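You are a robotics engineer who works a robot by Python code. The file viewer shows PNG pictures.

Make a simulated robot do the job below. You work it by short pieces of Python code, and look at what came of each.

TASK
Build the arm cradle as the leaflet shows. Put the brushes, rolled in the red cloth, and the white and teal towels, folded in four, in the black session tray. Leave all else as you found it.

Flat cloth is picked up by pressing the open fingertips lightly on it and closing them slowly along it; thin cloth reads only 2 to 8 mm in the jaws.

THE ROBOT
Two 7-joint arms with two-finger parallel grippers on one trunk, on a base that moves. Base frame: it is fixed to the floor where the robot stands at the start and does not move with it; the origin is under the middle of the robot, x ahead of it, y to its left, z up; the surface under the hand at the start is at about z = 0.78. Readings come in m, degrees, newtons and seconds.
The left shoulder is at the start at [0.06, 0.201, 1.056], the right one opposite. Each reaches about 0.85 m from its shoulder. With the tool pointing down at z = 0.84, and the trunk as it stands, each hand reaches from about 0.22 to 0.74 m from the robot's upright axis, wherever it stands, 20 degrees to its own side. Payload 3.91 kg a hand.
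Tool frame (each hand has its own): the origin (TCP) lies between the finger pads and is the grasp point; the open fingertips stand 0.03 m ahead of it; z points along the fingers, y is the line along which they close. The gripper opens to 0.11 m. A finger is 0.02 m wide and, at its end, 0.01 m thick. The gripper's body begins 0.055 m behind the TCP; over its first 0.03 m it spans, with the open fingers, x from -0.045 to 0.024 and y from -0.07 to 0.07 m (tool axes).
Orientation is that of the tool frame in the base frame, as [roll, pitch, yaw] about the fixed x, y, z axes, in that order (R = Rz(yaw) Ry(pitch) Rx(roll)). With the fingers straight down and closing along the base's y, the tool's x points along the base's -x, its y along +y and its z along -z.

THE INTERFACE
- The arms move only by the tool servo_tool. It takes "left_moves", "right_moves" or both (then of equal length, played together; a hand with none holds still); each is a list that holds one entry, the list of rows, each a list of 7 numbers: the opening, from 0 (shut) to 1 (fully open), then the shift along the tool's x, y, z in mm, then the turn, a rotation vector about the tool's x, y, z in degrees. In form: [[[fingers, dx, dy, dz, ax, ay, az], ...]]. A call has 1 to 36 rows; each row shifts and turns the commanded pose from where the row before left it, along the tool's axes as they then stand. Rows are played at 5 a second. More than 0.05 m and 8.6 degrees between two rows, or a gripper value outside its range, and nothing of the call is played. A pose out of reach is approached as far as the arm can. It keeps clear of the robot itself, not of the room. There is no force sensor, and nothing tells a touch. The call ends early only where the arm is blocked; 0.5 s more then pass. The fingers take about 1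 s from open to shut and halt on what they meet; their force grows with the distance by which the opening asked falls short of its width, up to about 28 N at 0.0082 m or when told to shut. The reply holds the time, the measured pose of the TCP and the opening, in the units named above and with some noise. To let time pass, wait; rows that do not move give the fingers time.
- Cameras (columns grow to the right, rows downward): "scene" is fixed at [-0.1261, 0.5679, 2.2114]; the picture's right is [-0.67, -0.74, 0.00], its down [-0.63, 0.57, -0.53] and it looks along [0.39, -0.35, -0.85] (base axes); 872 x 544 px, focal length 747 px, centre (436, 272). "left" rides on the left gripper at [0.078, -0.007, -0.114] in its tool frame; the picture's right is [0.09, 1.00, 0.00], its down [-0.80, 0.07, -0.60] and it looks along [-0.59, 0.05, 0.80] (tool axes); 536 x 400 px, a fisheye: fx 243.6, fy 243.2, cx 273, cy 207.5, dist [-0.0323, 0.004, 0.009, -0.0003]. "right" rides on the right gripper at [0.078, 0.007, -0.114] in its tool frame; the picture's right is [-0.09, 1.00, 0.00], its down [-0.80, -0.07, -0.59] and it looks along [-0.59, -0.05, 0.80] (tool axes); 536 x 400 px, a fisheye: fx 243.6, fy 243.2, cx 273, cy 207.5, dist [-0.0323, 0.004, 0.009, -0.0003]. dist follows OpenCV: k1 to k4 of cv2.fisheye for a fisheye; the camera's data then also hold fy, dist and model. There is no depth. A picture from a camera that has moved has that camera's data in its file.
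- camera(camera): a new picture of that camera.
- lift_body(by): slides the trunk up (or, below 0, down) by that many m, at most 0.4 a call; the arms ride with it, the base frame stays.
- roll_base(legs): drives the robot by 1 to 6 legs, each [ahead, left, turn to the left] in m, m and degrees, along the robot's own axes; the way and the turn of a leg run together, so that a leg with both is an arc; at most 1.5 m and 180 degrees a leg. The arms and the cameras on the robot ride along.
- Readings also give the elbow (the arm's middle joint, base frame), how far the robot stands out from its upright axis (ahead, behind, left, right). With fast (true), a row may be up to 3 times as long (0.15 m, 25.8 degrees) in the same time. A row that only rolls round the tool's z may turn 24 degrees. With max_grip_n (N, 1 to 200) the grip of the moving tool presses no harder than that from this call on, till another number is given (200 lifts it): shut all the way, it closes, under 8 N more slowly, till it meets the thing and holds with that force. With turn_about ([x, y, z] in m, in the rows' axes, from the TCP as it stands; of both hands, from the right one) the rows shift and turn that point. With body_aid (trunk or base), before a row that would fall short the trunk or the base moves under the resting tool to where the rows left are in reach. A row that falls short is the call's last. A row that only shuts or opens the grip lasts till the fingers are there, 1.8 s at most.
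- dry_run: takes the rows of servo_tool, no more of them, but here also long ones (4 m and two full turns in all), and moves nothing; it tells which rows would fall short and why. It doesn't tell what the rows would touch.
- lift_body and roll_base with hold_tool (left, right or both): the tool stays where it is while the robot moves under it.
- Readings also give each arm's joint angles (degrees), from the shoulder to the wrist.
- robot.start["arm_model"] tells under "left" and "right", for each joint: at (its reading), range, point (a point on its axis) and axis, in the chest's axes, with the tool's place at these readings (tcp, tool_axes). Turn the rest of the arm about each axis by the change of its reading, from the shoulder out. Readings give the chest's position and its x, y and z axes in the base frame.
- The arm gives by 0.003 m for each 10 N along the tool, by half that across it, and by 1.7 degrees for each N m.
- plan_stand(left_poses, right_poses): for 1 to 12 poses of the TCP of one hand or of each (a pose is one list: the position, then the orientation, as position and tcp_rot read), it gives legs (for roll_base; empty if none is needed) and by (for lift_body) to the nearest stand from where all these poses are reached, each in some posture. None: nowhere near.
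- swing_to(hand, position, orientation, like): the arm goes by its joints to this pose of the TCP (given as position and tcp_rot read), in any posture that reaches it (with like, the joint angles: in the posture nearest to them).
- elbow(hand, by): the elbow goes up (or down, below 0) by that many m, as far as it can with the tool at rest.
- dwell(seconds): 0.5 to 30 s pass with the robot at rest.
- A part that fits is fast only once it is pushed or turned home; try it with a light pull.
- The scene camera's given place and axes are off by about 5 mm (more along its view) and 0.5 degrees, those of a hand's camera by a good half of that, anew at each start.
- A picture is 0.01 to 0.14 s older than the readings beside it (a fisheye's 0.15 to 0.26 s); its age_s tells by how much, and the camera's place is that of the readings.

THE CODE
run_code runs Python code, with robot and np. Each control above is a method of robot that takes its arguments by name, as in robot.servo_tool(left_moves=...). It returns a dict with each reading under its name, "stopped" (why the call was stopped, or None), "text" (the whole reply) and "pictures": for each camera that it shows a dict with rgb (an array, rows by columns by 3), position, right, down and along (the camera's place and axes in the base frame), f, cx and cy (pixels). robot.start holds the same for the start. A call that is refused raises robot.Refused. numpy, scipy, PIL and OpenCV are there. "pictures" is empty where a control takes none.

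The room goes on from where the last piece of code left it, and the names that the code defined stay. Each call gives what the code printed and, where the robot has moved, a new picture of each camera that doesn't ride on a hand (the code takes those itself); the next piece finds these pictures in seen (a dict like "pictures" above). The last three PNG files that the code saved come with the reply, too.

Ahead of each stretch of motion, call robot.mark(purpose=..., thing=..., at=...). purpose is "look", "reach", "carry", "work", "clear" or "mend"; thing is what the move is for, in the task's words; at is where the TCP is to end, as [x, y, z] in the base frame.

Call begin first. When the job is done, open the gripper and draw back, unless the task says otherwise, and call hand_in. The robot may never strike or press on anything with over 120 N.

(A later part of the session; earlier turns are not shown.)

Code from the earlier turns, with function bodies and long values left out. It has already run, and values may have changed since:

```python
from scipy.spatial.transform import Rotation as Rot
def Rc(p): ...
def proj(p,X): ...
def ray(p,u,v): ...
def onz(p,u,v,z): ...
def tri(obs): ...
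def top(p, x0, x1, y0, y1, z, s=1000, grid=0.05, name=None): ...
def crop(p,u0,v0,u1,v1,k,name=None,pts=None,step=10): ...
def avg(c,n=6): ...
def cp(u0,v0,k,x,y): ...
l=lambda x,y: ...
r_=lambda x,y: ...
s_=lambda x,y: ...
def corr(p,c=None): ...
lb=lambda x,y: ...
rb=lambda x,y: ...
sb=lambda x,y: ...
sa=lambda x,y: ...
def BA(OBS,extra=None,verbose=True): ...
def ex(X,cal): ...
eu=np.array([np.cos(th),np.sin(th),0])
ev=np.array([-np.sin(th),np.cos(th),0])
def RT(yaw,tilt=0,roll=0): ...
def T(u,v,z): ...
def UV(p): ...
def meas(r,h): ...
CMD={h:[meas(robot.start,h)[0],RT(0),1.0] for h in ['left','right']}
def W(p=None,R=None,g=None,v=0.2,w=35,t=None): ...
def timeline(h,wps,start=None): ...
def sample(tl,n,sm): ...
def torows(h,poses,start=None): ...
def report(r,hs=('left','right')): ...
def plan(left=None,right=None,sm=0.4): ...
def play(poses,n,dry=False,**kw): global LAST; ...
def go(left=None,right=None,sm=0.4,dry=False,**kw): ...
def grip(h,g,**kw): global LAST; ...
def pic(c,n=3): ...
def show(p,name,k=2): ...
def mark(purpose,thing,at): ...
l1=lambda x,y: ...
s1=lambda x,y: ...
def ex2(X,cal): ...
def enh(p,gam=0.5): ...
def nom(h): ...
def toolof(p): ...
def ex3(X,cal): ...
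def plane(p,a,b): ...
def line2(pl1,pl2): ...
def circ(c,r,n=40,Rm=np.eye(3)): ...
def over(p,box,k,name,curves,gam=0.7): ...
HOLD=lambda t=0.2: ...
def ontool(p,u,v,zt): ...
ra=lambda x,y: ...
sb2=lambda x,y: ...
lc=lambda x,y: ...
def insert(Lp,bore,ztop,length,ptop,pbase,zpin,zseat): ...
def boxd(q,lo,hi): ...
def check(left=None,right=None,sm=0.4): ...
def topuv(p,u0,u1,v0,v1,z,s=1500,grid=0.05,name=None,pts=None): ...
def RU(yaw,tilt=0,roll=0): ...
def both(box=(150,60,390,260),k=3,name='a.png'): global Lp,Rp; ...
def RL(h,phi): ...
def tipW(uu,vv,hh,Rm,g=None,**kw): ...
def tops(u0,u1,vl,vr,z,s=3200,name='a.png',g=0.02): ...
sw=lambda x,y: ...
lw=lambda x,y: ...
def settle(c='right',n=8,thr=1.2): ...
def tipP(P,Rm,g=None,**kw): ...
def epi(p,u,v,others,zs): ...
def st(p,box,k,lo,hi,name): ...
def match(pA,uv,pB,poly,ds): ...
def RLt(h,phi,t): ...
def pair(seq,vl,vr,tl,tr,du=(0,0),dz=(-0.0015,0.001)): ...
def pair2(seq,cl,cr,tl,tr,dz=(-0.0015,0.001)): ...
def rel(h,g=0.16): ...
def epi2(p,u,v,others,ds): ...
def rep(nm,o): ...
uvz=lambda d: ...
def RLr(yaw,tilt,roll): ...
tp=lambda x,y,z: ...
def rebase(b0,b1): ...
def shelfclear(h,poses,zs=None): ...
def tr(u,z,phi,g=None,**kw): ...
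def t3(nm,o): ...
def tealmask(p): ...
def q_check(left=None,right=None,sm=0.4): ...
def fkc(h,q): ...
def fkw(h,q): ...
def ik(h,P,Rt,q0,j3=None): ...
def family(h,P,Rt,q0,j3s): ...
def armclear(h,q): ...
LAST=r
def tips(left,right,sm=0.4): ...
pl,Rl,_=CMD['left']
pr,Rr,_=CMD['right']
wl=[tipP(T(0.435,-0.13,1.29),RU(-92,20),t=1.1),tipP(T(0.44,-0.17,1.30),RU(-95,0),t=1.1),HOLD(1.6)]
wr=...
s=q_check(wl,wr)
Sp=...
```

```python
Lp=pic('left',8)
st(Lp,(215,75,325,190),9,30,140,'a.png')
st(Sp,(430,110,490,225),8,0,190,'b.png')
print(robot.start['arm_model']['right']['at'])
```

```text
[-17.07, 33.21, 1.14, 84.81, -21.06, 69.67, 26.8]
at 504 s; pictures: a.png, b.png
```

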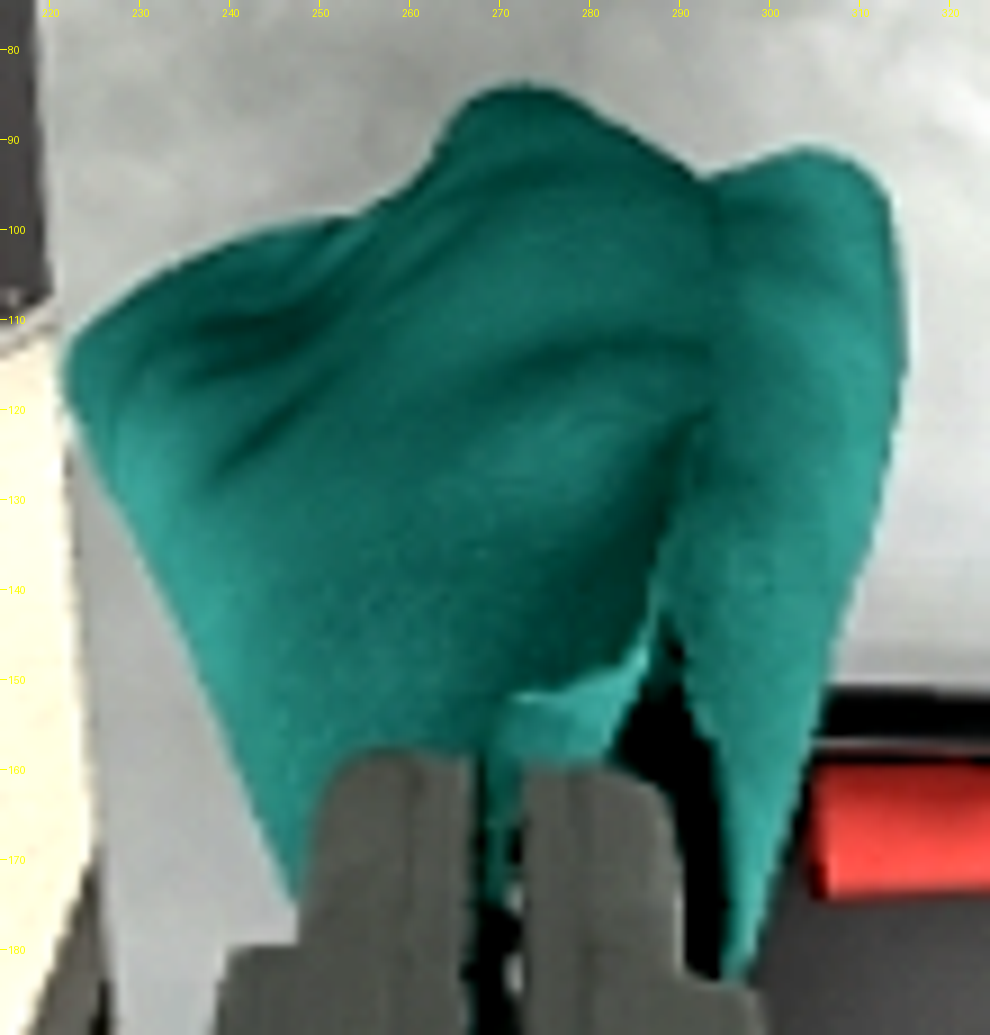

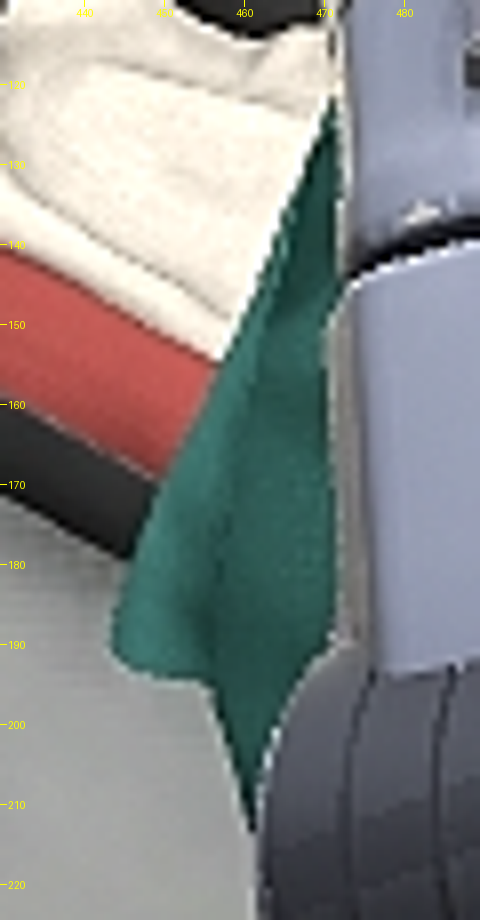

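```python
Pt=T(0.43,-0.40,1.07); Rt=RU(85,88)
q0=np.array(LAST['right_joint angles'])
for j3 in (-50,-65,-80):
    q,c=ik('right',Pt,Rt,[-56,51,-63,106,-10,49,100],j3); _,_,pts=fkw('right',q); print(j3,np.round(q),c,np.round(UV(pts[3]),2),np.round(UV(pts[5]),2))
q1,c=ik('right',Pt,Rt,[-56,51,-63,106,-10,49,100],-55)
for s in np.linspace(0,1,9):
    p,Rm,pts=fkw('right',q0+(q1-q0)*s); print(round(s,2),'tcp',np.round(UV(p),2),'el',np.round(UV(pts[3]),2),'wr',np.round(UV(pts[5]),2))
```

```text
-50 [   1.   53.  -50.   97. -105. -117.   21.] 1.3925282079705546e-26 [ 0.33 -0.44  1.33] [ 0.41 -0.6   1.08]
-65 [  -6.   63.  -65.   97.  -96. -130.   18.] 2.570452333737309e-25 [ 0.36 -0.39  1.3 ] [ 0.41 -0.6   1.08]
-80 [ -11.   76.  -80.   97.  -85. -145.   18.] 6.397788507784186e-23 [ 0.38 -0.34  1.24] [ 0.41 -0.6   1.08]
0.0 tcp [ 0.45 -0.4   1.06] el [ 0.27 -0.22  1.36] wr [ 0.44 -0.46  1.25]
0.12 tcp [ 0.44 -0.39  1.04] el [ 0.29 -0.24  1.35] wr [ 0.45 -0.48  1.23]
0.25 tcp [ 0.43 -0.39  1.03] el [ 0.3  -0.27  1.35] wr [ 0.45 -0.5   1.2 ]
0.38 tcp [ 0.43 -0.38  1.03] el [ 0.32 -0.29  1.35] wr [ 0.45 -0.52  1.18]
0.5 tcp [ 0.43 -0.38  1.03] el [ 0.33 -0.32  1.34] wr [ 0.44 -0.54  1.15]
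0.62 tcp [ 0.43 -0.38  1.04] el [ 0.33 -0.35  1.34] wr [ 0.44 -0.56  1.13]
0.75 tcp [ 0.43 -0.38  1.04] el [ 0.34 -0.37  1.33] wr [ 0.43 -0.58  1.11]
0.88 tcp [ 0.43 -0.39  1.06] el [ 0.34 -0.4   1.33] wr [ 0.42 -0.59  1.09]
1.0 tcp [ 0.43 -0.4   1.07] el [ 0.34 -0.43  1.32] wr [ 0.41 -0.6   1.08]
at 504 s; pictures: none, as the robot has not moved
```

```python
print(robot.start['arm_model']['left']['at'])
Pt=T(0.43,-0.37,1.07); Rt=RU(80,88)
family('right',Pt,Rt,q1,[-70,-50,-30,-10,10,30,50,70,90])
for (u,v,z,yaw,tl) in [(0.43,-0.37,1.07,80,88),(0.42,-0.36,1.07,60,88),(0.43,-0.37,1.07,90,80)]:
    print((u,v,z,yaw,tl),q_check(right=[W(T(u,v,z),RU(yaw,tl),t=3),W(T(u,v+0.12,z),RU(yaw,tl),t=1.5)]))
```

```text
[6.4, 26.75, -4.38, 91.56, -20.67, 59.68, -0.06]
-70 [ -13   66  -70  105  -88 -131   18] el [ 0.36 -0.35  1.29] wr [ 0.39 -0.57  1.08] 
-50 [  -3   51  -50  105 -100 -113   20] el [ 0.32 -0.43  1.34] wr [ 0.39 -0.57  1.08] 
-30 [  10   43  -30  105 -108  -99   23] el [ 0.29 -0.49  1.36] wr [ 0.39 -0.57  1.08] 
-10 [  25   40  -10  105 -116  -89   27] el [ 0.25 -0.54  1.35] wr [ 0.39 -0.57  1.08] 
10 [  40   40   10  105 -124  -80   32] el [ 0.22 -0.59  1.34] wr [ 0.39 -0.57  1.08] 
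30 [  55   43   30  105 -133  -71   40] el [ 0.19 -0.63  1.31] wr [ 0.39 -0.57  1.08] 
50 [  68   51   50  105 -147  -62   51] el [ 0.16 -0.67  1.25] wr [ 0.39 -0.57  1.08] 
70 [  78   66   70  105 -171  -56   71] el [ 0.12 -0.7   1.17] wr [ 0.39 -0.57  1.08] 
90 [  82   88   90  105 -203  -59  100] el [ 0.11 -0.69  1.04] wr [ 0.39 -0.57  1.08] 
(0.43, -0.37, 1.07, 80, 88) right shelf clearance min 0.231 at row 24; wrist reach max 0.416 | every row is in reach
(0.42, -0.36, 1.07, 60, 88) right shelf clearance min 0.239 at row 0; wrist reach max 0.414 | every row is in reach
(0.43, -0.37, 1.07, 90, 80) right shelf clearance min 0.206 at row 24; wrist reach max 0.424 | every row is in reach
at 504 s; pictures: scene
```

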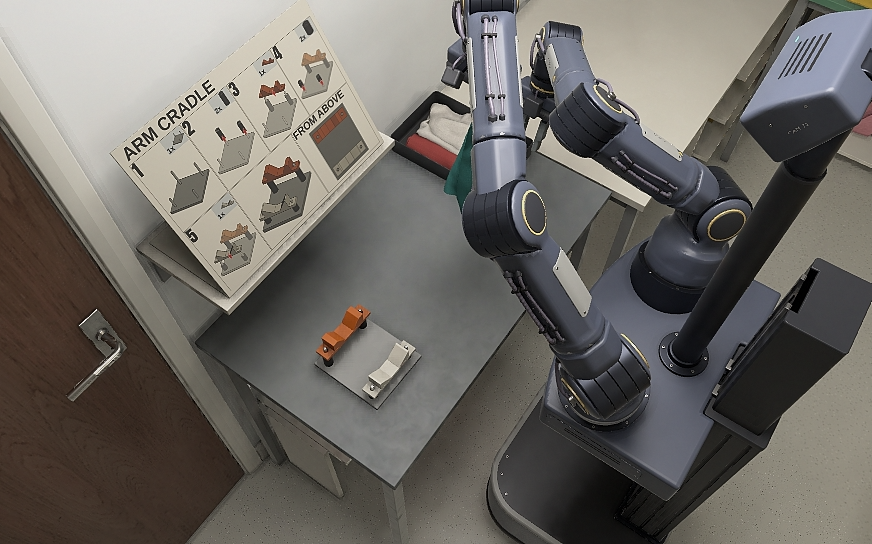

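```python
def Rdiag(phi,beta,gam=0):
    a=eu*np.cos(np.radians(phi))+ev*np.sin(np.radians(phi)); up=np.array([0,0,1.]); b=np.radians(beta)
    y=np.cos(b)*a+np.sin(b)*up; d=np.sin(b)*a-np.cos(b)*up
    z=Rot.from_rotvec(y*np.radians(45+gam)).apply(d); x=np.cross(y,z)
    assert (-x+z)@d>0.5
    return np.column_stack([x,y,z])
print(np.round(Rdiag(0,0,-45)-RU(-90,0),2))
wl=[tipP(T(0.445,-0.155,1.30),Rdiag(-45,25,-25),t=2.0),tipP(T(0.45,-0.135,1.29),Rdiag(-90,65,0),t=2.2)]
wr=[W(T(0.43,-0.40,1.06),RU(85,90),0.28,t=3.5)]
print(q_check(wl,wr,0.6))
for phi,b in [(-45,25),(-90,65)]: print([uvz(c).tolist() for c in Rdiag(phi,b).T])
```

```text
[[ 0.  0.  0.]
 [ 0. -0.  0.]
 [ 0.  0.  0.]]
left shelf clearance min 0.114 at row 0; wrist reach max 0.584 | right shelf clearance min 0.238 at row 0; wrist reach max 0.433 | every row is in reach
[[0.29, 0.71, 0.64], [0.64, -0.64, 0.42], [0.71, 0.29, -0.64]]
[[0.71, 0.64, 0.3], [0.0, -0.42, 0.91], [0.71, -0.64, -0.3]]
at 504 s; pictures: scene
```

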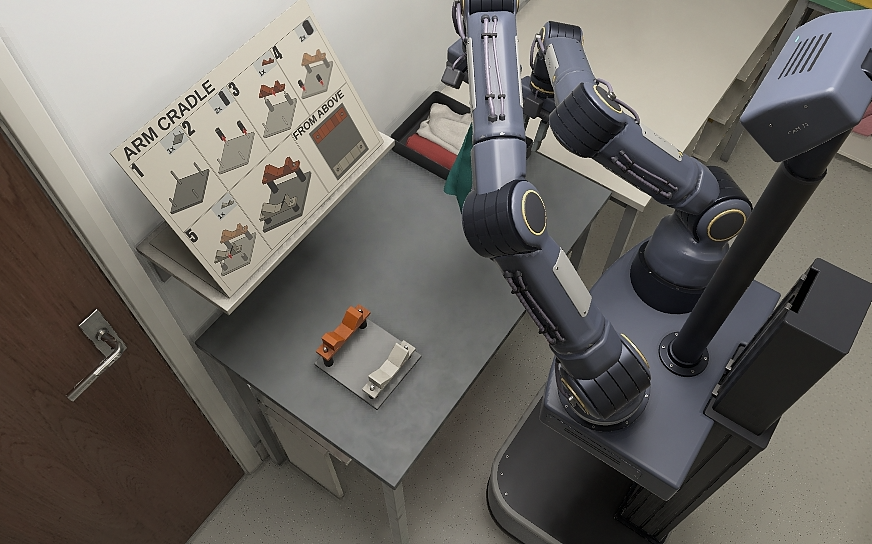

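```python
mark('reach','teal towel',T(0.43,-0.40,1.06))
go(wl,wr,0.6); settle('right')
Sp=pic('scene',3);Lp=pic('left',2);Rp=pic('right',3)
crop(enh(Lp,.8),0,0,536,400,2,'a.png',step=20); crop(enh(Rp,.8),170,0,400,250,4,'b.png',step=20)
```

```text
left p [ 0.4426 -0.0194  1.2997] uv [ 0.4269 -0.1185] err mm [-1.2 -3.   0.7] rot err [ 0.2  -0.08  0.23] w 0.0019 elbow [-0.0012, 0.2139, 1.4311] q [-81.2, -11.2, -51.3, 122.5, -3.4, 4.8, -132.2]
right p [ 0.5064 -0.2924  1.0586] uv [ 0.4276 -0.3988] err mm [-2.6  0.6 -1.4] rot err [-0.29 -0.08 -0.4 ] w 0.0304 elbow [0.3992, -0.4389, 1.3387] q [17.2, 46.2, -25.9, 97.8, -114.8, -103.8, 23.8]
t 511.4 stopped None chest [0.0366, -0.1641, 1.1414]
settle 2 0
at 513 s; pictures: scene, a.png, b.png
```

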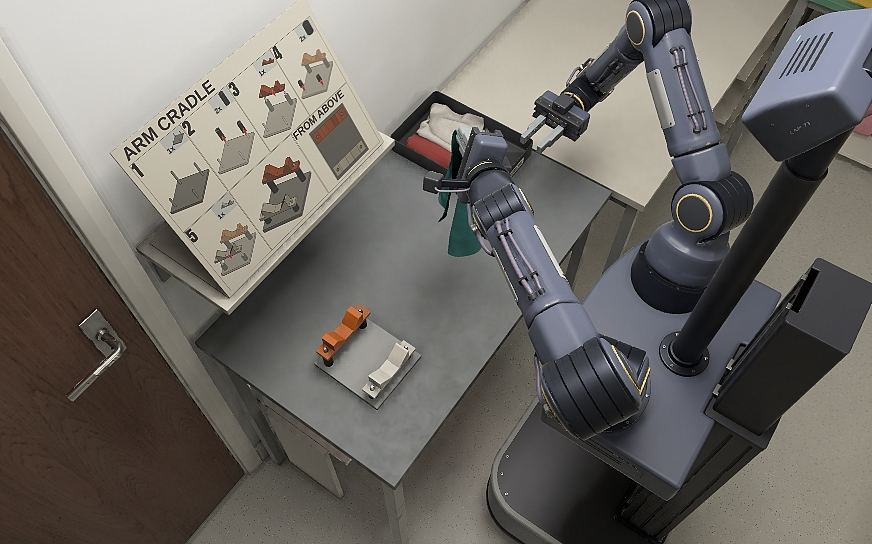

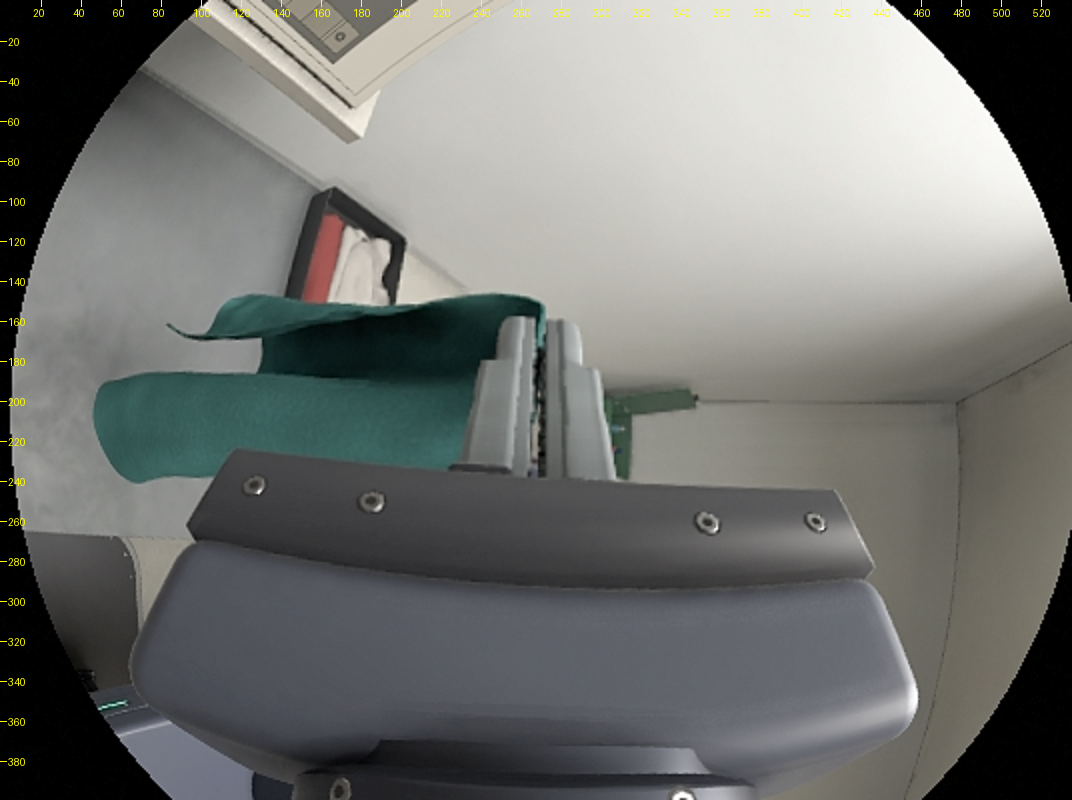

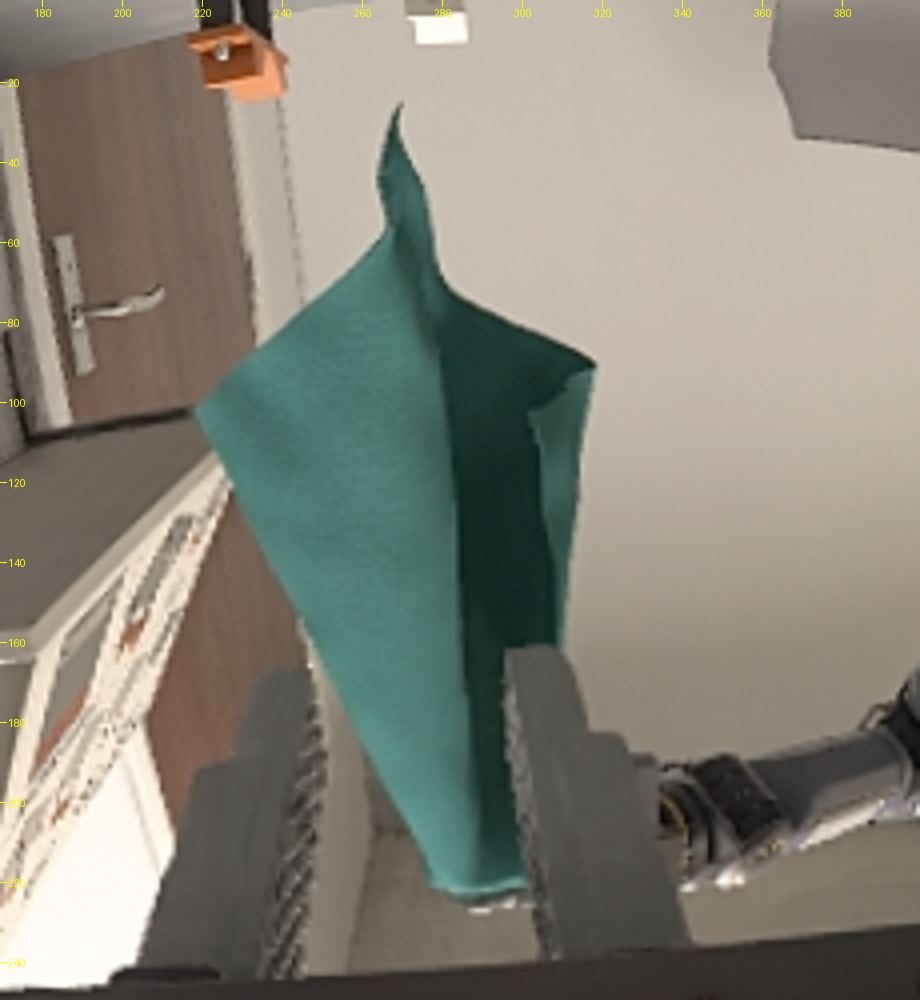

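```python
Rp=pic('right',8); Lp=pic('left',4)
st(Rp,(265,60,335,170),10,10,170,'a.png')
st(Lp,(35,135,280,250),5,10,170,'b.png')
st(Sp,(425,115,505,265),7,0,170,'c.png')
```

```text
at 513 s; pictures: a.png, b.png, c.png
```

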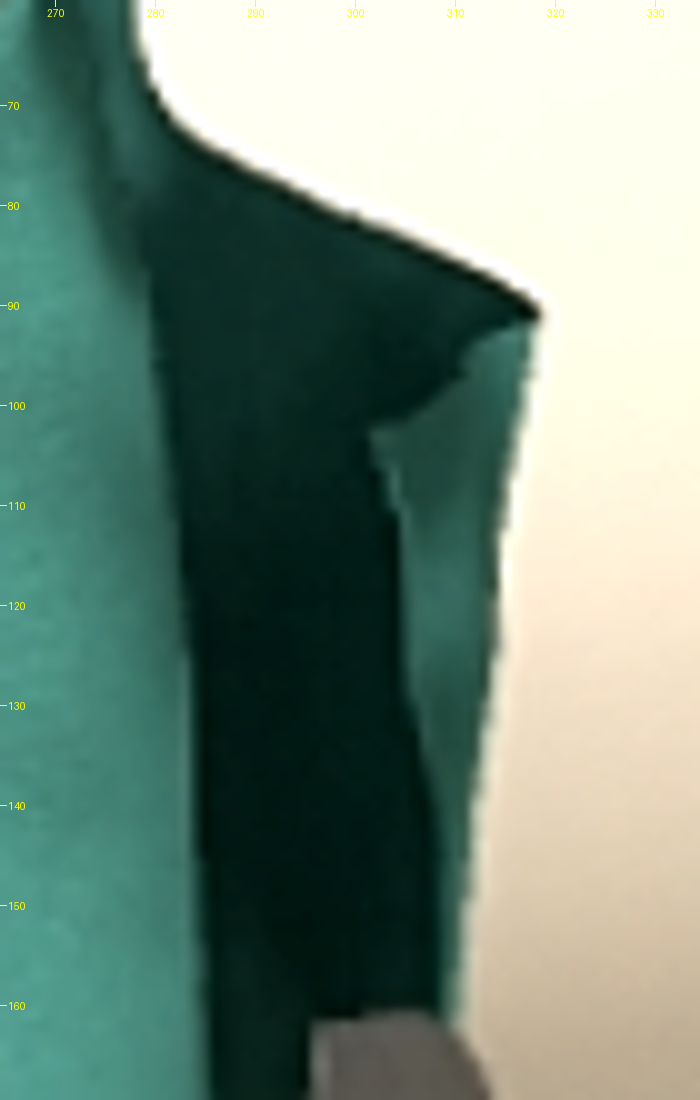

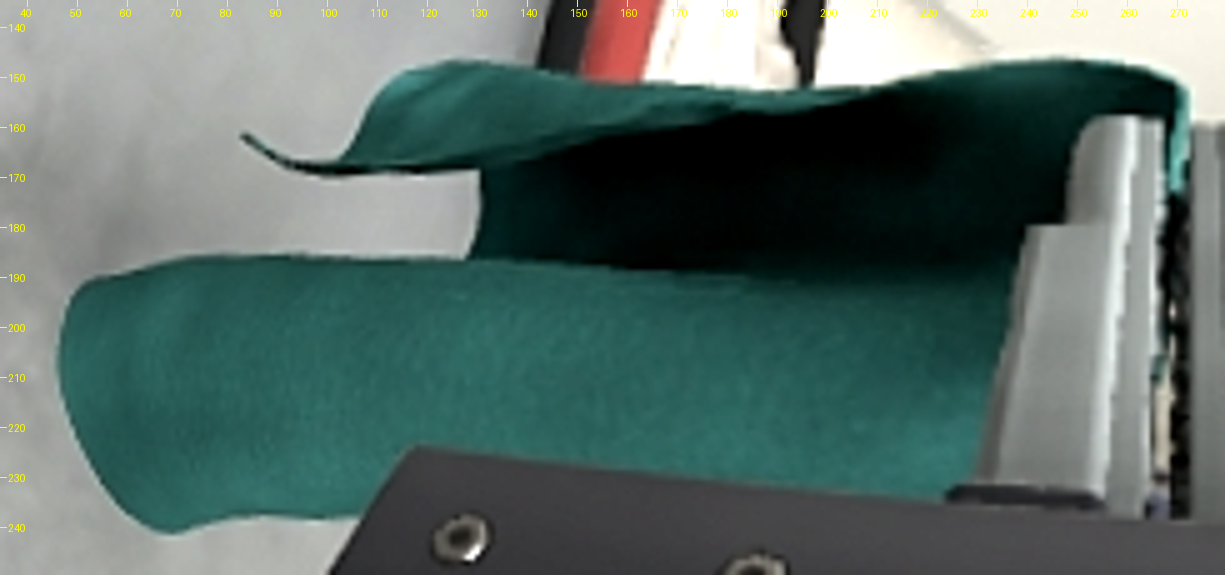

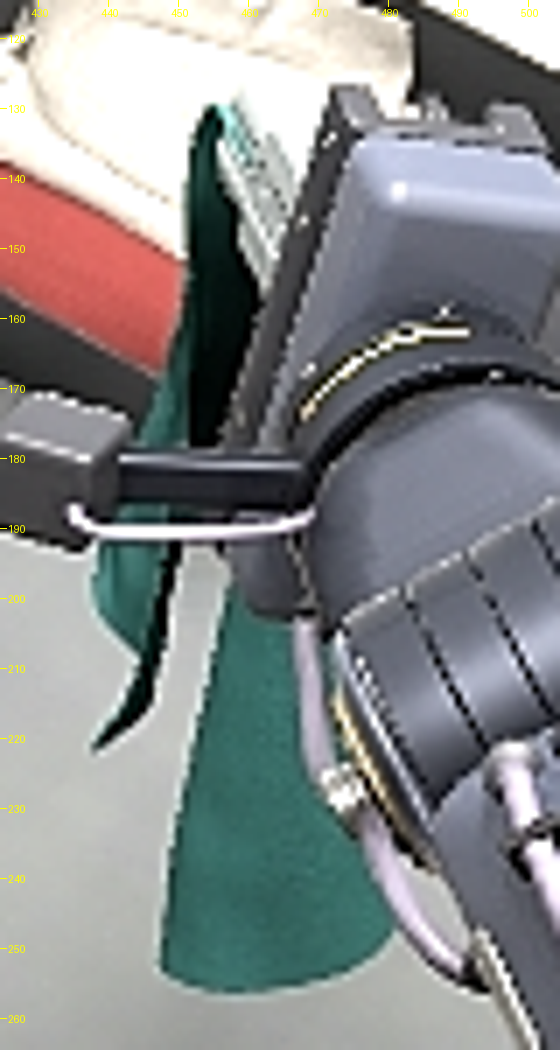

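```python
Lc,Sc,Rc_=corr(Lp),corr(Sp),corr(Rp)
pl,Rl,_=CMD['left']; Bt=np.array(LAST['left_position'])+Rl@np.array([0.008,0,0.007])
CA=t3('CA',[(Lc,83,161),(Sc,437.5,221.6)]); print(np.round(proj(Rc_,CA),1),np.linalg.norm(CA-Bt))
print('corner ray'); epi2(Rc_,301.5,102.5,[Lc,Sc],np.arange(0.30,0.46,0.02))
print('lobe ray'); epi2(Rc_,318.3,91,[Lc,Sc],np.arange(0.34,0.48,0.02))
print('C0 ray'); epi2(Rc_,270,25,[Lc,Sc],np.arange(0.26,0.42,0.02))
print('ridge ray'); epi2(Rc_,278,95,[Lc,Sc],np.arange(0.24,0.34,0.02))
print('A ray'); epi2(Rc_,218.5,101.5,[Lc,Sc],np.arange(0.28,0.42,0.02))
```

```text
CA [ 0.4773 -0.1086  1.0474] [[0.3, 1.2], [-0.9, -0.0]]
[259.7  97.4] 0.2558644114067082
corner ray
[ 0.409 -0.219  1.039] [[135.5, 226.2], [497.1, 202.9]] 0.282
[ 0.409 -0.2    1.043] [[126.9, 224.9], [491.9, 208.2]] 0.271
[ 0.409 -0.18   1.047] [[117.6, 223.4], [486.6, 213.7]] 0.262
[ 0.409 -0.16   1.051] [[107.6, 221.8], [481.2, 219.2]] 0.255
[ 0.409 -0.141  1.055] [[96.9, 219.9], [475.7, 224.8]] 0.248
[ 0.409 -0.121  1.059] [[85.4, 217.9], [470.2, 230.5]] 0.243
[ 0.409 -0.102  1.063] [[73.0, 215.7], [464.5, 236.4]] 0.24
[ 0.409 -0.082  1.067] [[59.8, 213.2], [458.7, 242.3]] 0.238
[ 0.409 -0.062  1.071] [[45.7, 210.4], [452.9, 248.3]] 0.238
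lobe ray
[ 0.385 -0.178  1.031] [[110.0, 239.3], [495.9, 224.7]] 0.28
[ 0.384 -0.158  1.034] [[99.7, 239.3], [491.1, 231.0]] 0.274
[ 0.383 -0.139  1.037] [[88.7, 239.3], [486.3, 237.4]] 0.269
[ 0.381 -0.119  1.04 ] [[77.0, 239.3], [481.4, 243.8]] 0.266
[ 0.38  -0.099  1.043] [[64.5, 239.2], [476.4, 250.4]] 0.264
[ 0.378 -0.08   1.046] [[51.3, 239.0], [471.4, 257.1]] 0.263
[ 0.377 -0.06   1.049] [[37.3, 238.8], [466.2, 263.9]] 0.264
C0 ray
[ 0.434 -0.257  0.944] [[125.0, 213.1], [493.5, 213.1]] 0.382
[ 0.436 -0.237  0.941] [[116.3, 210.5], [487.6, 219.7]] 0.378
[ 0.438 -0.217  0.939] [[107.4, 207.8], [481.7, 226.3]] 0.375
[ 0.439 -0.198  0.936] [[98.2, 205.0], [475.7, 233.0]] 0.373
[ 0.441 -0.178  0.933] [[88.9, 202.1], [469.7, 239.7]] 0.372
[ 0.443 -0.158  0.93 ] [[79.3, 199.0], [463.6, 246.4]] 0.372
[ 0.445 -0.138  0.928] [[69.6, 195.8], [457.5, 253.3]] 0.373
[ 0.447 -0.119  0.925] [[59.7, 192.5], [451.4, 260.1]] 0.375
ridge ray
[ 0.431 -0.277  1.018] [[155.8, 216.8], [502.5, 185.3]] 0.324
[ 0.433 -0.258  1.021] [[148.7, 214.2], [496.7, 190.2]] 0.312
[ 0.435 -0.238  1.024] [[141.2, 211.4], [490.8, 195.1]] 0.301
[ 0.437 -0.218  1.028] [[133.2, 208.3], [484.8, 200.1]] 0.29
[ 0.439 -0.199  1.031] [[124.7, 205.0], [478.8, 205.2]] 0.281
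[ 0.44  -0.179  1.034] [[115.6, 201.5], [472.6, 210.4]] 0.273
A ray
[ 0.5   -0.252  1.022] [[151.9, 174.8], [467.4, 176.9]] 0.315
[ 0.507 -0.233  1.025] [[145.6, 168.0], [459.8, 180.4]] 0.306
[ 0.513 -0.214  1.028] [[139.1, 160.8], [452.0, 183.9]] 0.298
[ 0.52  -0.196  1.031] [[132.3, 153.2], [444.1, 187.5]] 0.291
[ 0.526 -0.177  1.035] [[125.3, 145.1], [436.2, 191.2]] 0.286
[ 0.532 -0.158  1.038] [[118.0, 136.6], [428.1, 194.8]] 0.282
[ 0.539 -0.14   1.041] [[110.4, 127.7], [420.0, 198.5]] 0.279
at 513 s; pictures: none, as the robot has not moved
```

```python
RA_=Rc_; obsA=(Rc_,301.5,102.5)
wr=[W(T(0.385,-0.285,1.052),RU(80,88),0.24,t=1.8)]
s=q_check(right=wr); print(s)
if 'every row' in s:
    mark('reach','teal towel',T(0.405,-0.18,1.055))
    go(right=wr); settle('right')
    Rq=pic('right',8)
    st(Rq,(200,20,330,240),5,10,170,'a.png')
    Rq_=corr(Rq)
    epi2(RA_,301.5,102.5,[Rq_],np.arange(0.30,0.42,0.01))
```

```text
right shelf clearance min 0.287 at row 10; wrist reach max 0.429 | every row is in reach
right p [ 0.438  -0.1904  1.0507] uv [ 0.3839 -0.284 ] err mm [-1.2  0.7 -1.3] rot err [ 0.21 -0.13  0.  ] w 0.0273 elbow [0.3885, -0.4042, 1.3634] q [8.0, 42.8, -21.4, 120.8, -103.8, -86.6, 10.8]
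t 515.7 stopped None chest [0.0364, -0.1639, 1.1414]
settle 1 0
[ 0.409 -0.219  1.039] [[254.8, 146.3]] 0.282
[ 0.409 -0.209  1.041] [[257.9, 144.4]] 0.276
[ 0.409 -0.2    1.043] [[260.8, 142.7]] 0.271
[ 0.409 -0.19   1.045] [[263.5, 141.2]] 0.267
[ 0.409 -0.18   1.047] [[265.9, 139.8]] 0.262
[ 0.409 -0.17   1.049] [[268.1, 138.5]] 0.258
[ 0.409 -0.16   1.051] [[270.2, 137.3]] 0.255
[ 0.409 -0.151  1.053] [[272.1, 136.2]] 0.251
[ 0.409 -0.141  1.055] [[273.9, 135.2]] 0.248
[ 0.409 -0.131  1.057] [[275.6, 134.2]] 0.245
[ 0.409 -0.121  1.059] [[277.2, 133.4]] 0.243
[ 0.409 -0.111  1.061] [[278.6, 132.5]] 0.241
at 516 s; pictures: scene, a.png
```

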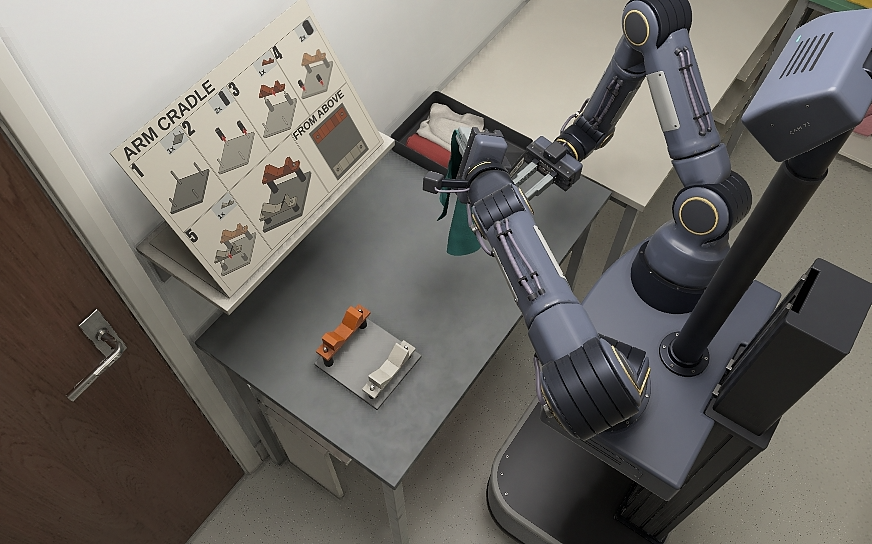

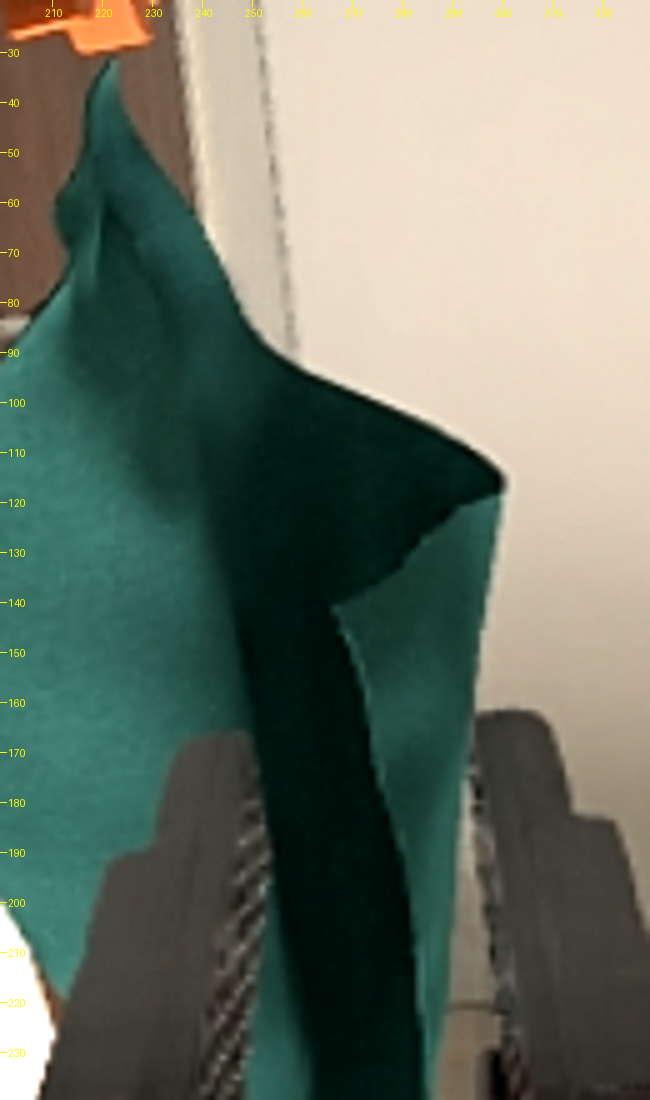

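```python
CB=t3('CB',[(RA_,301.5,102.5),(Rq_,265.7,140.3)])
low=[(301.5,102.5),(306,100.8),(310.7,97),(311.5,94),(315,92.5),(318.3,91)]
for uv in [(272,138),(279.5,133.5),(283,128),(291,121),(300,117.5)]:
    d,q,x=match(Rq_,uv,RA_,low,np.arange(0.18,0.36,0.0005)); print('low',uv,round(d,1),np.round(UV(q),3),round(np.linalg.norm(q-CB),3))
be=[(301.5,102.5),(303,107),(304.3,112),(304.7,124),(306,132),(308.3,143),(308.5,160)]
for uv in [(269.3,146),(272,155),(273.7,168),(279.5,191),(282.5,215)]:
    d,q,x=match(Rq_,uv,RA_,be,np.arange(0.18,0.40,0.0005)); print('B',uv,round(d,1),np.round(UV(q),3),round(np.linalg.norm(q-CB),3))
inner=[(276,52),(277.5,62),(279,69),(283,73.5),(292,77.5),(303,82),(312,86.5),(318,90)]
for uv in [(239,62),(244,73),(249,85),(257,93),(275,100),(292,108)]:
    d,q,x=match(Rq_,uv,RA_,inner,np.arange(0.18,0.40,0.0005)); print('inner',uv,round(d,1),np.round(UV(q),3))
print(UV(RA_['position']),UV(Rq_['position']))
for uv in [(279,88),(281,105),(283,120),(284,140)]: print(uv,[np.round(UV(RA_['position']+ray(RA_,*uv)*s),3).tolist() for s in (0.29,0.32,0.35)])
```

```text
CB [ 0.4091 -0.1817  1.0465] [[0.1, 0.1], [-0.1, -0.1]]
low (272, 138) 0.4 [ 0.403 -0.181  1.045] 0.007
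low (279.5, 133.5) 0.3 [ 0.402 -0.144  1.052] 0.039
low (283, 128) 0.0 [ 0.395 -0.16   1.041] 0.026
low (291, 121) 0.3 [ 0.392 -0.114  1.045] 0.069
low (300, 117.5) 0.0 [ 0.381 -0.117  1.041] 0.071
B (269.3, 146) 0.0 [ 0.407 -0.176  1.055] 0.01
B (272, 155) 0.0 [ 0.406 -0.174  1.065] 0.021
B (273.7, 168) 0.0 [ 0.406 -0.172  1.081] 0.036
B (279.5, 191) 0.0 [ 0.403 -0.171  1.11 ] 0.064
B (282.5, 215) 1.8 [ 0.401 -0.175  1.14 ] 0.094
inner (239, 62) 3.1 [ 0.441 -0.132  0.967]
inner (244, 73) 0.0 [ 0.442 -0.116  0.981]
inner (249, 85) 0.0 [ 0.442 -0.102  0.998]
inner (257, 93) 0.0 [ 0.436 -0.09   1.011]
inner (275, 100) 0.0 [ 0.415 -0.084  1.023]
inner (292, 108) 0.0 [ 0.393 -0.087  1.034]
[ 0.4101 -0.5133  0.979 ] [ 0.3552 -0.3987  0.9733]
(279, 88) [[0.434, -0.227, 1.018], [0.437, -0.197, 1.022], [0.439, -0.168, 1.026]]
(281, 105) [[0.433, -0.23, 1.038], [0.436, -0.201, 1.044], [0.438, -0.172, 1.051]]
(283, 120) [[0.432, -0.235, 1.056], [0.434, -0.206, 1.064], [0.437, -0.177, 1.072]]
(284, 140) [[0.432, -0.242, 1.079], [0.435, -0.214, 1.089], [0.437, -0.186, 1.1]]
at 516 s; pictures: none, as the robot has not moved
```

```python
Rg=RU(87,78); Cc=T(0.4000,-0.182,1.0465)
G=Cc-Rg@np.array([0.008,0,0.006])+np.array([0.001,-0.0005,0.0013]); Pre=G-Rg[:,2]*0.036
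wr=[W(Pre,Rg,0.30,t=1.4)]
s=q_check(right=wr+[W(G,Rg,t=1)]); print(s)
if 'every row' in s:
    mark('reach','teal towel',G)
    go(right=wr); settle('right')
    Rr_=pic('right',6)
    st(Rr_,(205,70,345,240),6,5,150,'a.png')
    print(proj(corr(Rr_),CB))
```

```text
right shelf clearance min 0.185 at row 13; wrist reach max 0.336 | every row is in reach
right p [ 0.4376 -0.1259  1.0633] uv [ 0.3981 -0.2211] err mm [-0.9  0.8 -1.1] rot err [ 0.19  0.09 -0.61] w 0.0324 elbow [0.3642, -0.3683, 1.3964] q [-5.0, 39.0, -19.3, 118.8, -103.0, -74.0, 21.9]
t 518.4 stopped None chest [0.0364, -0.1637, 1.1414]
settle 0 0
[261.7227 161.5685]
at 518 s; pictures: scene, a.png
```

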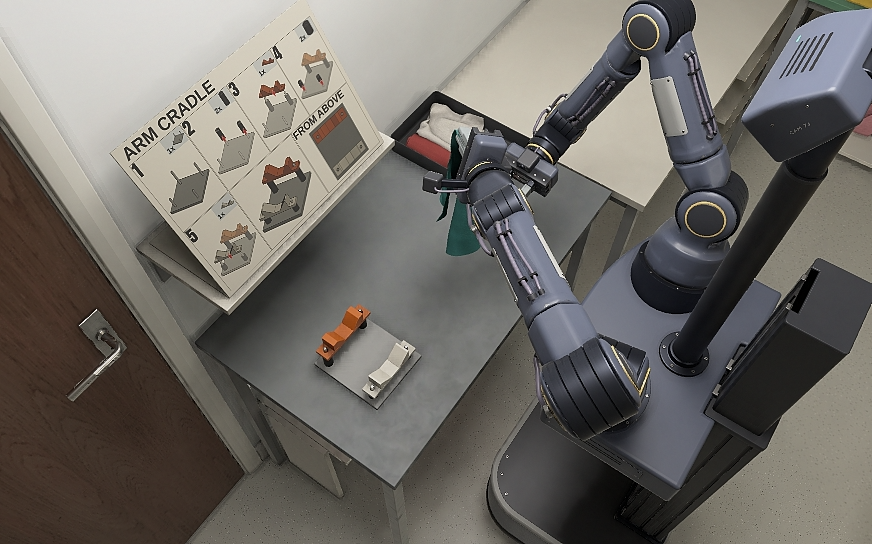

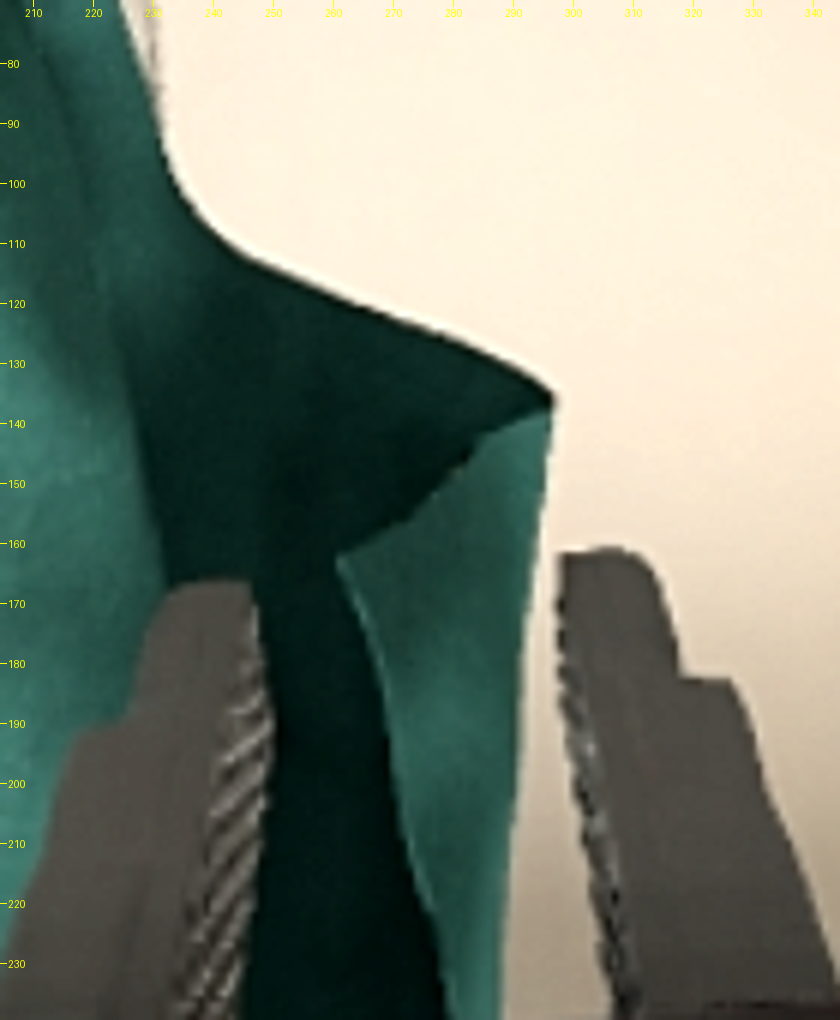

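```python
Rr2=corr(Rr_)
CB=t3('CB',[(RA_,301.5,102.5),(Rq_,265.7,140.3),(Rr2,260.3,162)])
Pm=np.array(LAST['right_position']); Rm=Rot.from_euler('xyz',LAST['right_tcp_rot'],degrees=True).as_matrix()
tl=Rm.T@(CB-Pm); print(np.round(tl*1000,1))
p0,R0,_=CMD['right']
G=p0+R0@np.array([tl[0]-0.008,0.0005,tl[2]-0.007])
print(np.round(R0.T@(G-p0)*1000,1))
go(right=[W(G,R0,0.30,t=1.2)]); settle('right')
Rs=pic('right',6)
st(Rs,(205,90,345,245),6,5,150,'a.png')
print(proj(corr(Rs),CB))
```

```text
CB [ 0.4094 -0.1824  1.0464] [[-0.1, 0.1], [-0.5, 0.0], [0.9, -0.3]]
[ 8.5 -8.9 42. ]
[ 0.5  0.5 35. ]
right p [ 0.4312 -0.0928  1.0545] uv [ 0.3993 -0.1874] err mm [-0.9  0.4 -2.1] rot err [ 0.19  0.09 -0.61] w 0.0324 elbow [0.3731, -0.3558, 1.3916] q [-7.7, 41.8, -16.3, 119.1, -97.8, -70.4, 20.0]
t 520.4 stopped None chest [0.0364, -0.1636, 1.1414]
settle 2 0
[256.281  189.9399]
at 520 s; pictures: scene, a.png
```

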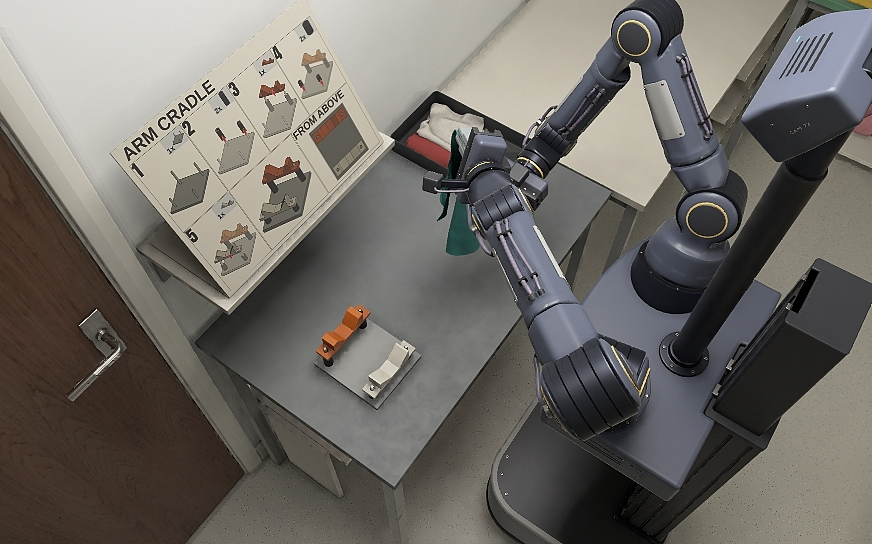

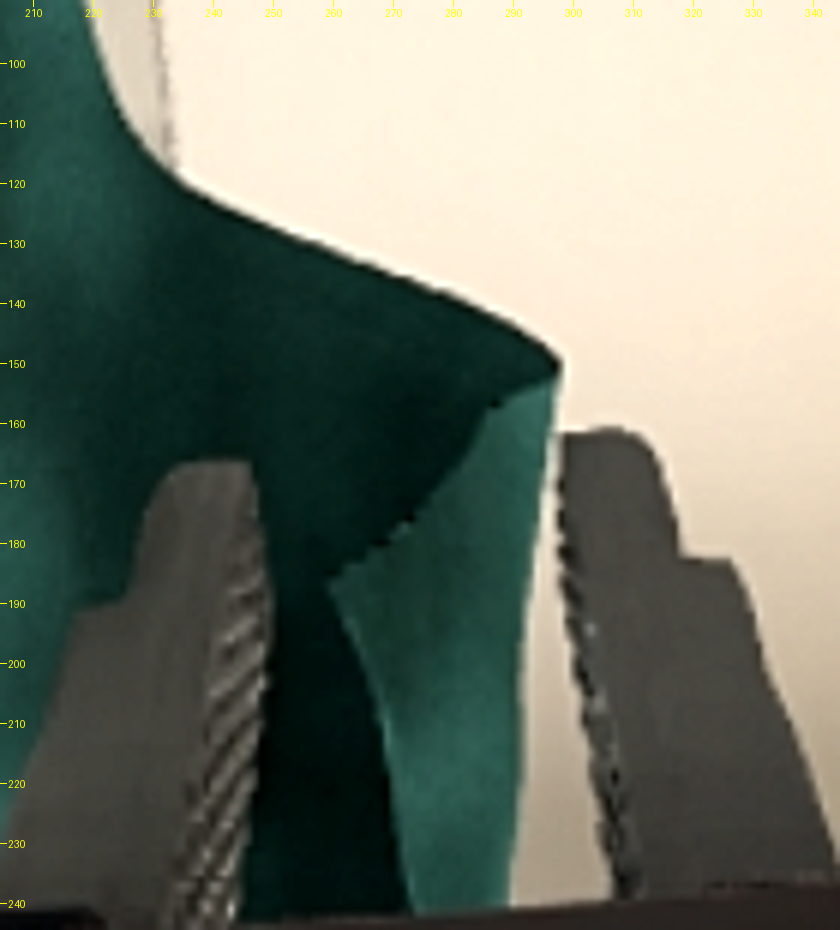

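```python
p0,R0,_=CMD['right']
G=p0+R0@np.array([0.0,0.0,0.0035])
mark('work','teal towel',G)
go(right=[W(G,R0,0.0,t=1.2),HOLD(.5)],max_grip_n=15)
Rs=pic('right',4)
st(Rs,(205,90,345,245),6,5,150,'a.png')
```

```text
right p [ 0.4309 -0.0882  1.0536] uv [ 0.4    -0.1829] err mm [-0.6  1.6 -2.3] rot err [-0.13  0.17 -0.62] w 0.0018 elbow [0.3708, -0.3502, 1.3887] q [-8.1, 41.8, -16.0, 119.1, -97.4, -69.8, 20.2]
t 524.9 stopped None chest [0.0364, -0.1636, 1.1414]
at 525 s; pictures: scene, a.png
```

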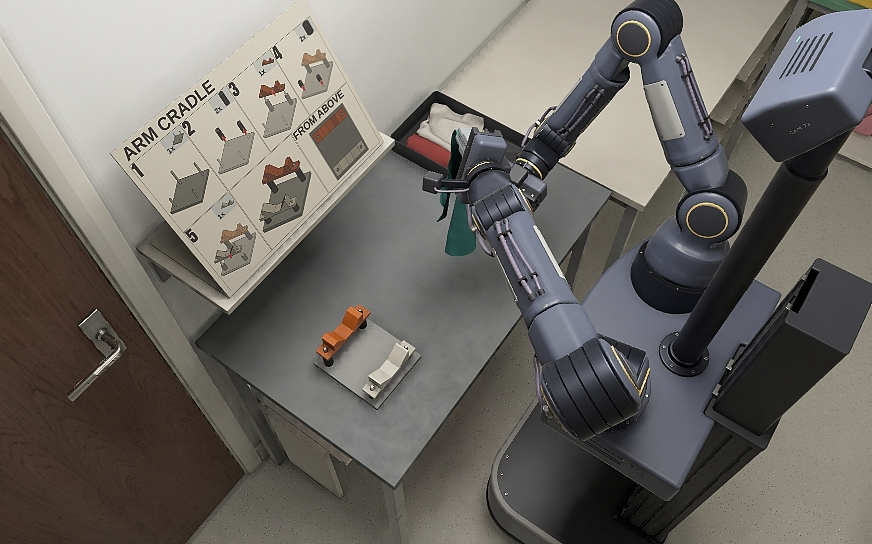

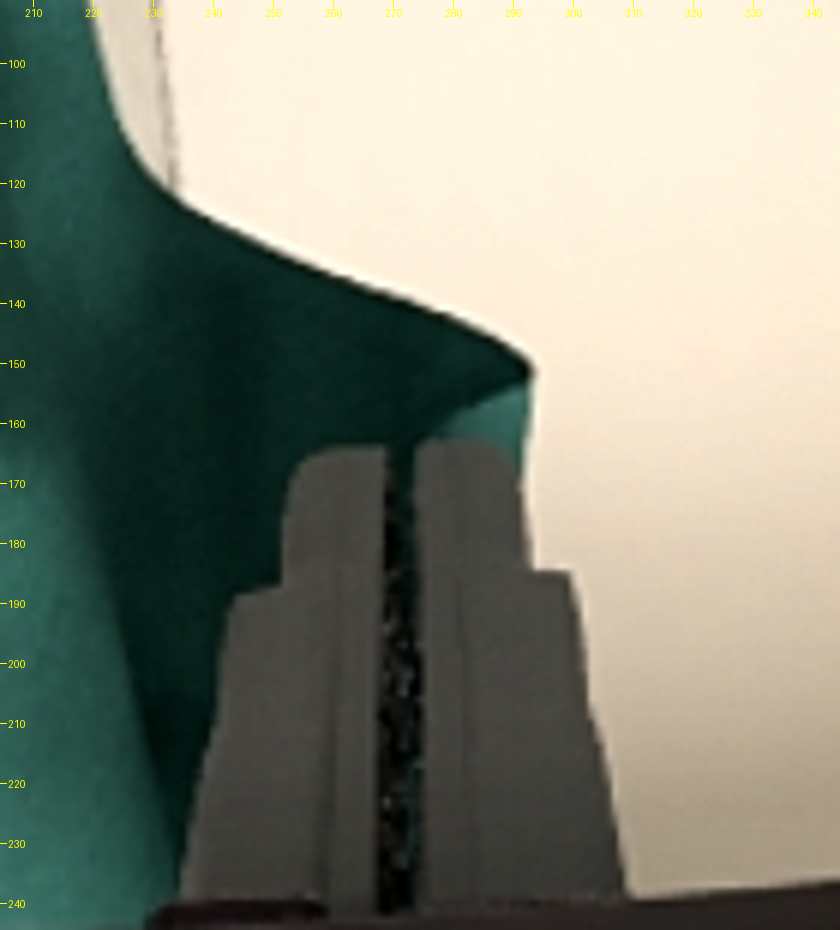

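```python
def span(left,right,sm=0.4):
    poses,n=plan(left,right,sm); d=[];hd=[];ang=[]
    for i in range(n):
        a=poses['left'][i];b=poses['right'][i]
        ea=a[0]+a[1]@[-0.018,0,0.007]; eb=b[0]+b[1]@[-0.018,0,0.007]
        d.append(np.linalg.norm(ea-eb)+0.052)
        A=[a[0]+a[1]@np.array(q) for q in ([0,0,.03],[0,0,-.03],[0,0,-.09],[0,0,-.2],[.078,0,-.114])]
        B=[b[0]+b[1]@np.array(q) for q in ([0,0,.03],[0,0,-.03],[0,0,-.09],[0,0,-.2],[.078,0,-.114])]
        hd.append(min(np.linalg.norm(x-y) for x in A for y in B))
    print('edge',np.round(d,3).tolist(),'hands min',round(min(hd),3))
wl=[W(T(0.41,-0.10,1.235),Rdiag(-45,30,-20),t=1.7),W(T(0.36,-0.078,1.135),RU(-90,5),t=2.0)]
wr=[W(T(0.385,-0.275,1.085),RU(90,42),t=1.7),W(T(0.36,-0.322,1.137),RU(90,3),t=2.0)]
span(wl,wr,0.6); print(q_check(wl,wr,0.6))
```

```text
edge [0.275, 0.271, 0.265, 0.259, 0.253, 0.249, 0.247, 0.245, 0.245, 0.244, 0.242, 0.239, 0.237, 0.237, 0.237, 0.239, 0.242, 0.247, 0.252, 0.256, 0.259, 0.259] hands min 0.211
left shelf clearance min 0.178 at row 21; wrist reach max 0.375 | right shelf clearance min 0.184 at row 0; wrist reach max 0.364 | every row is in reach
at 525 s; pictures: scene
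```

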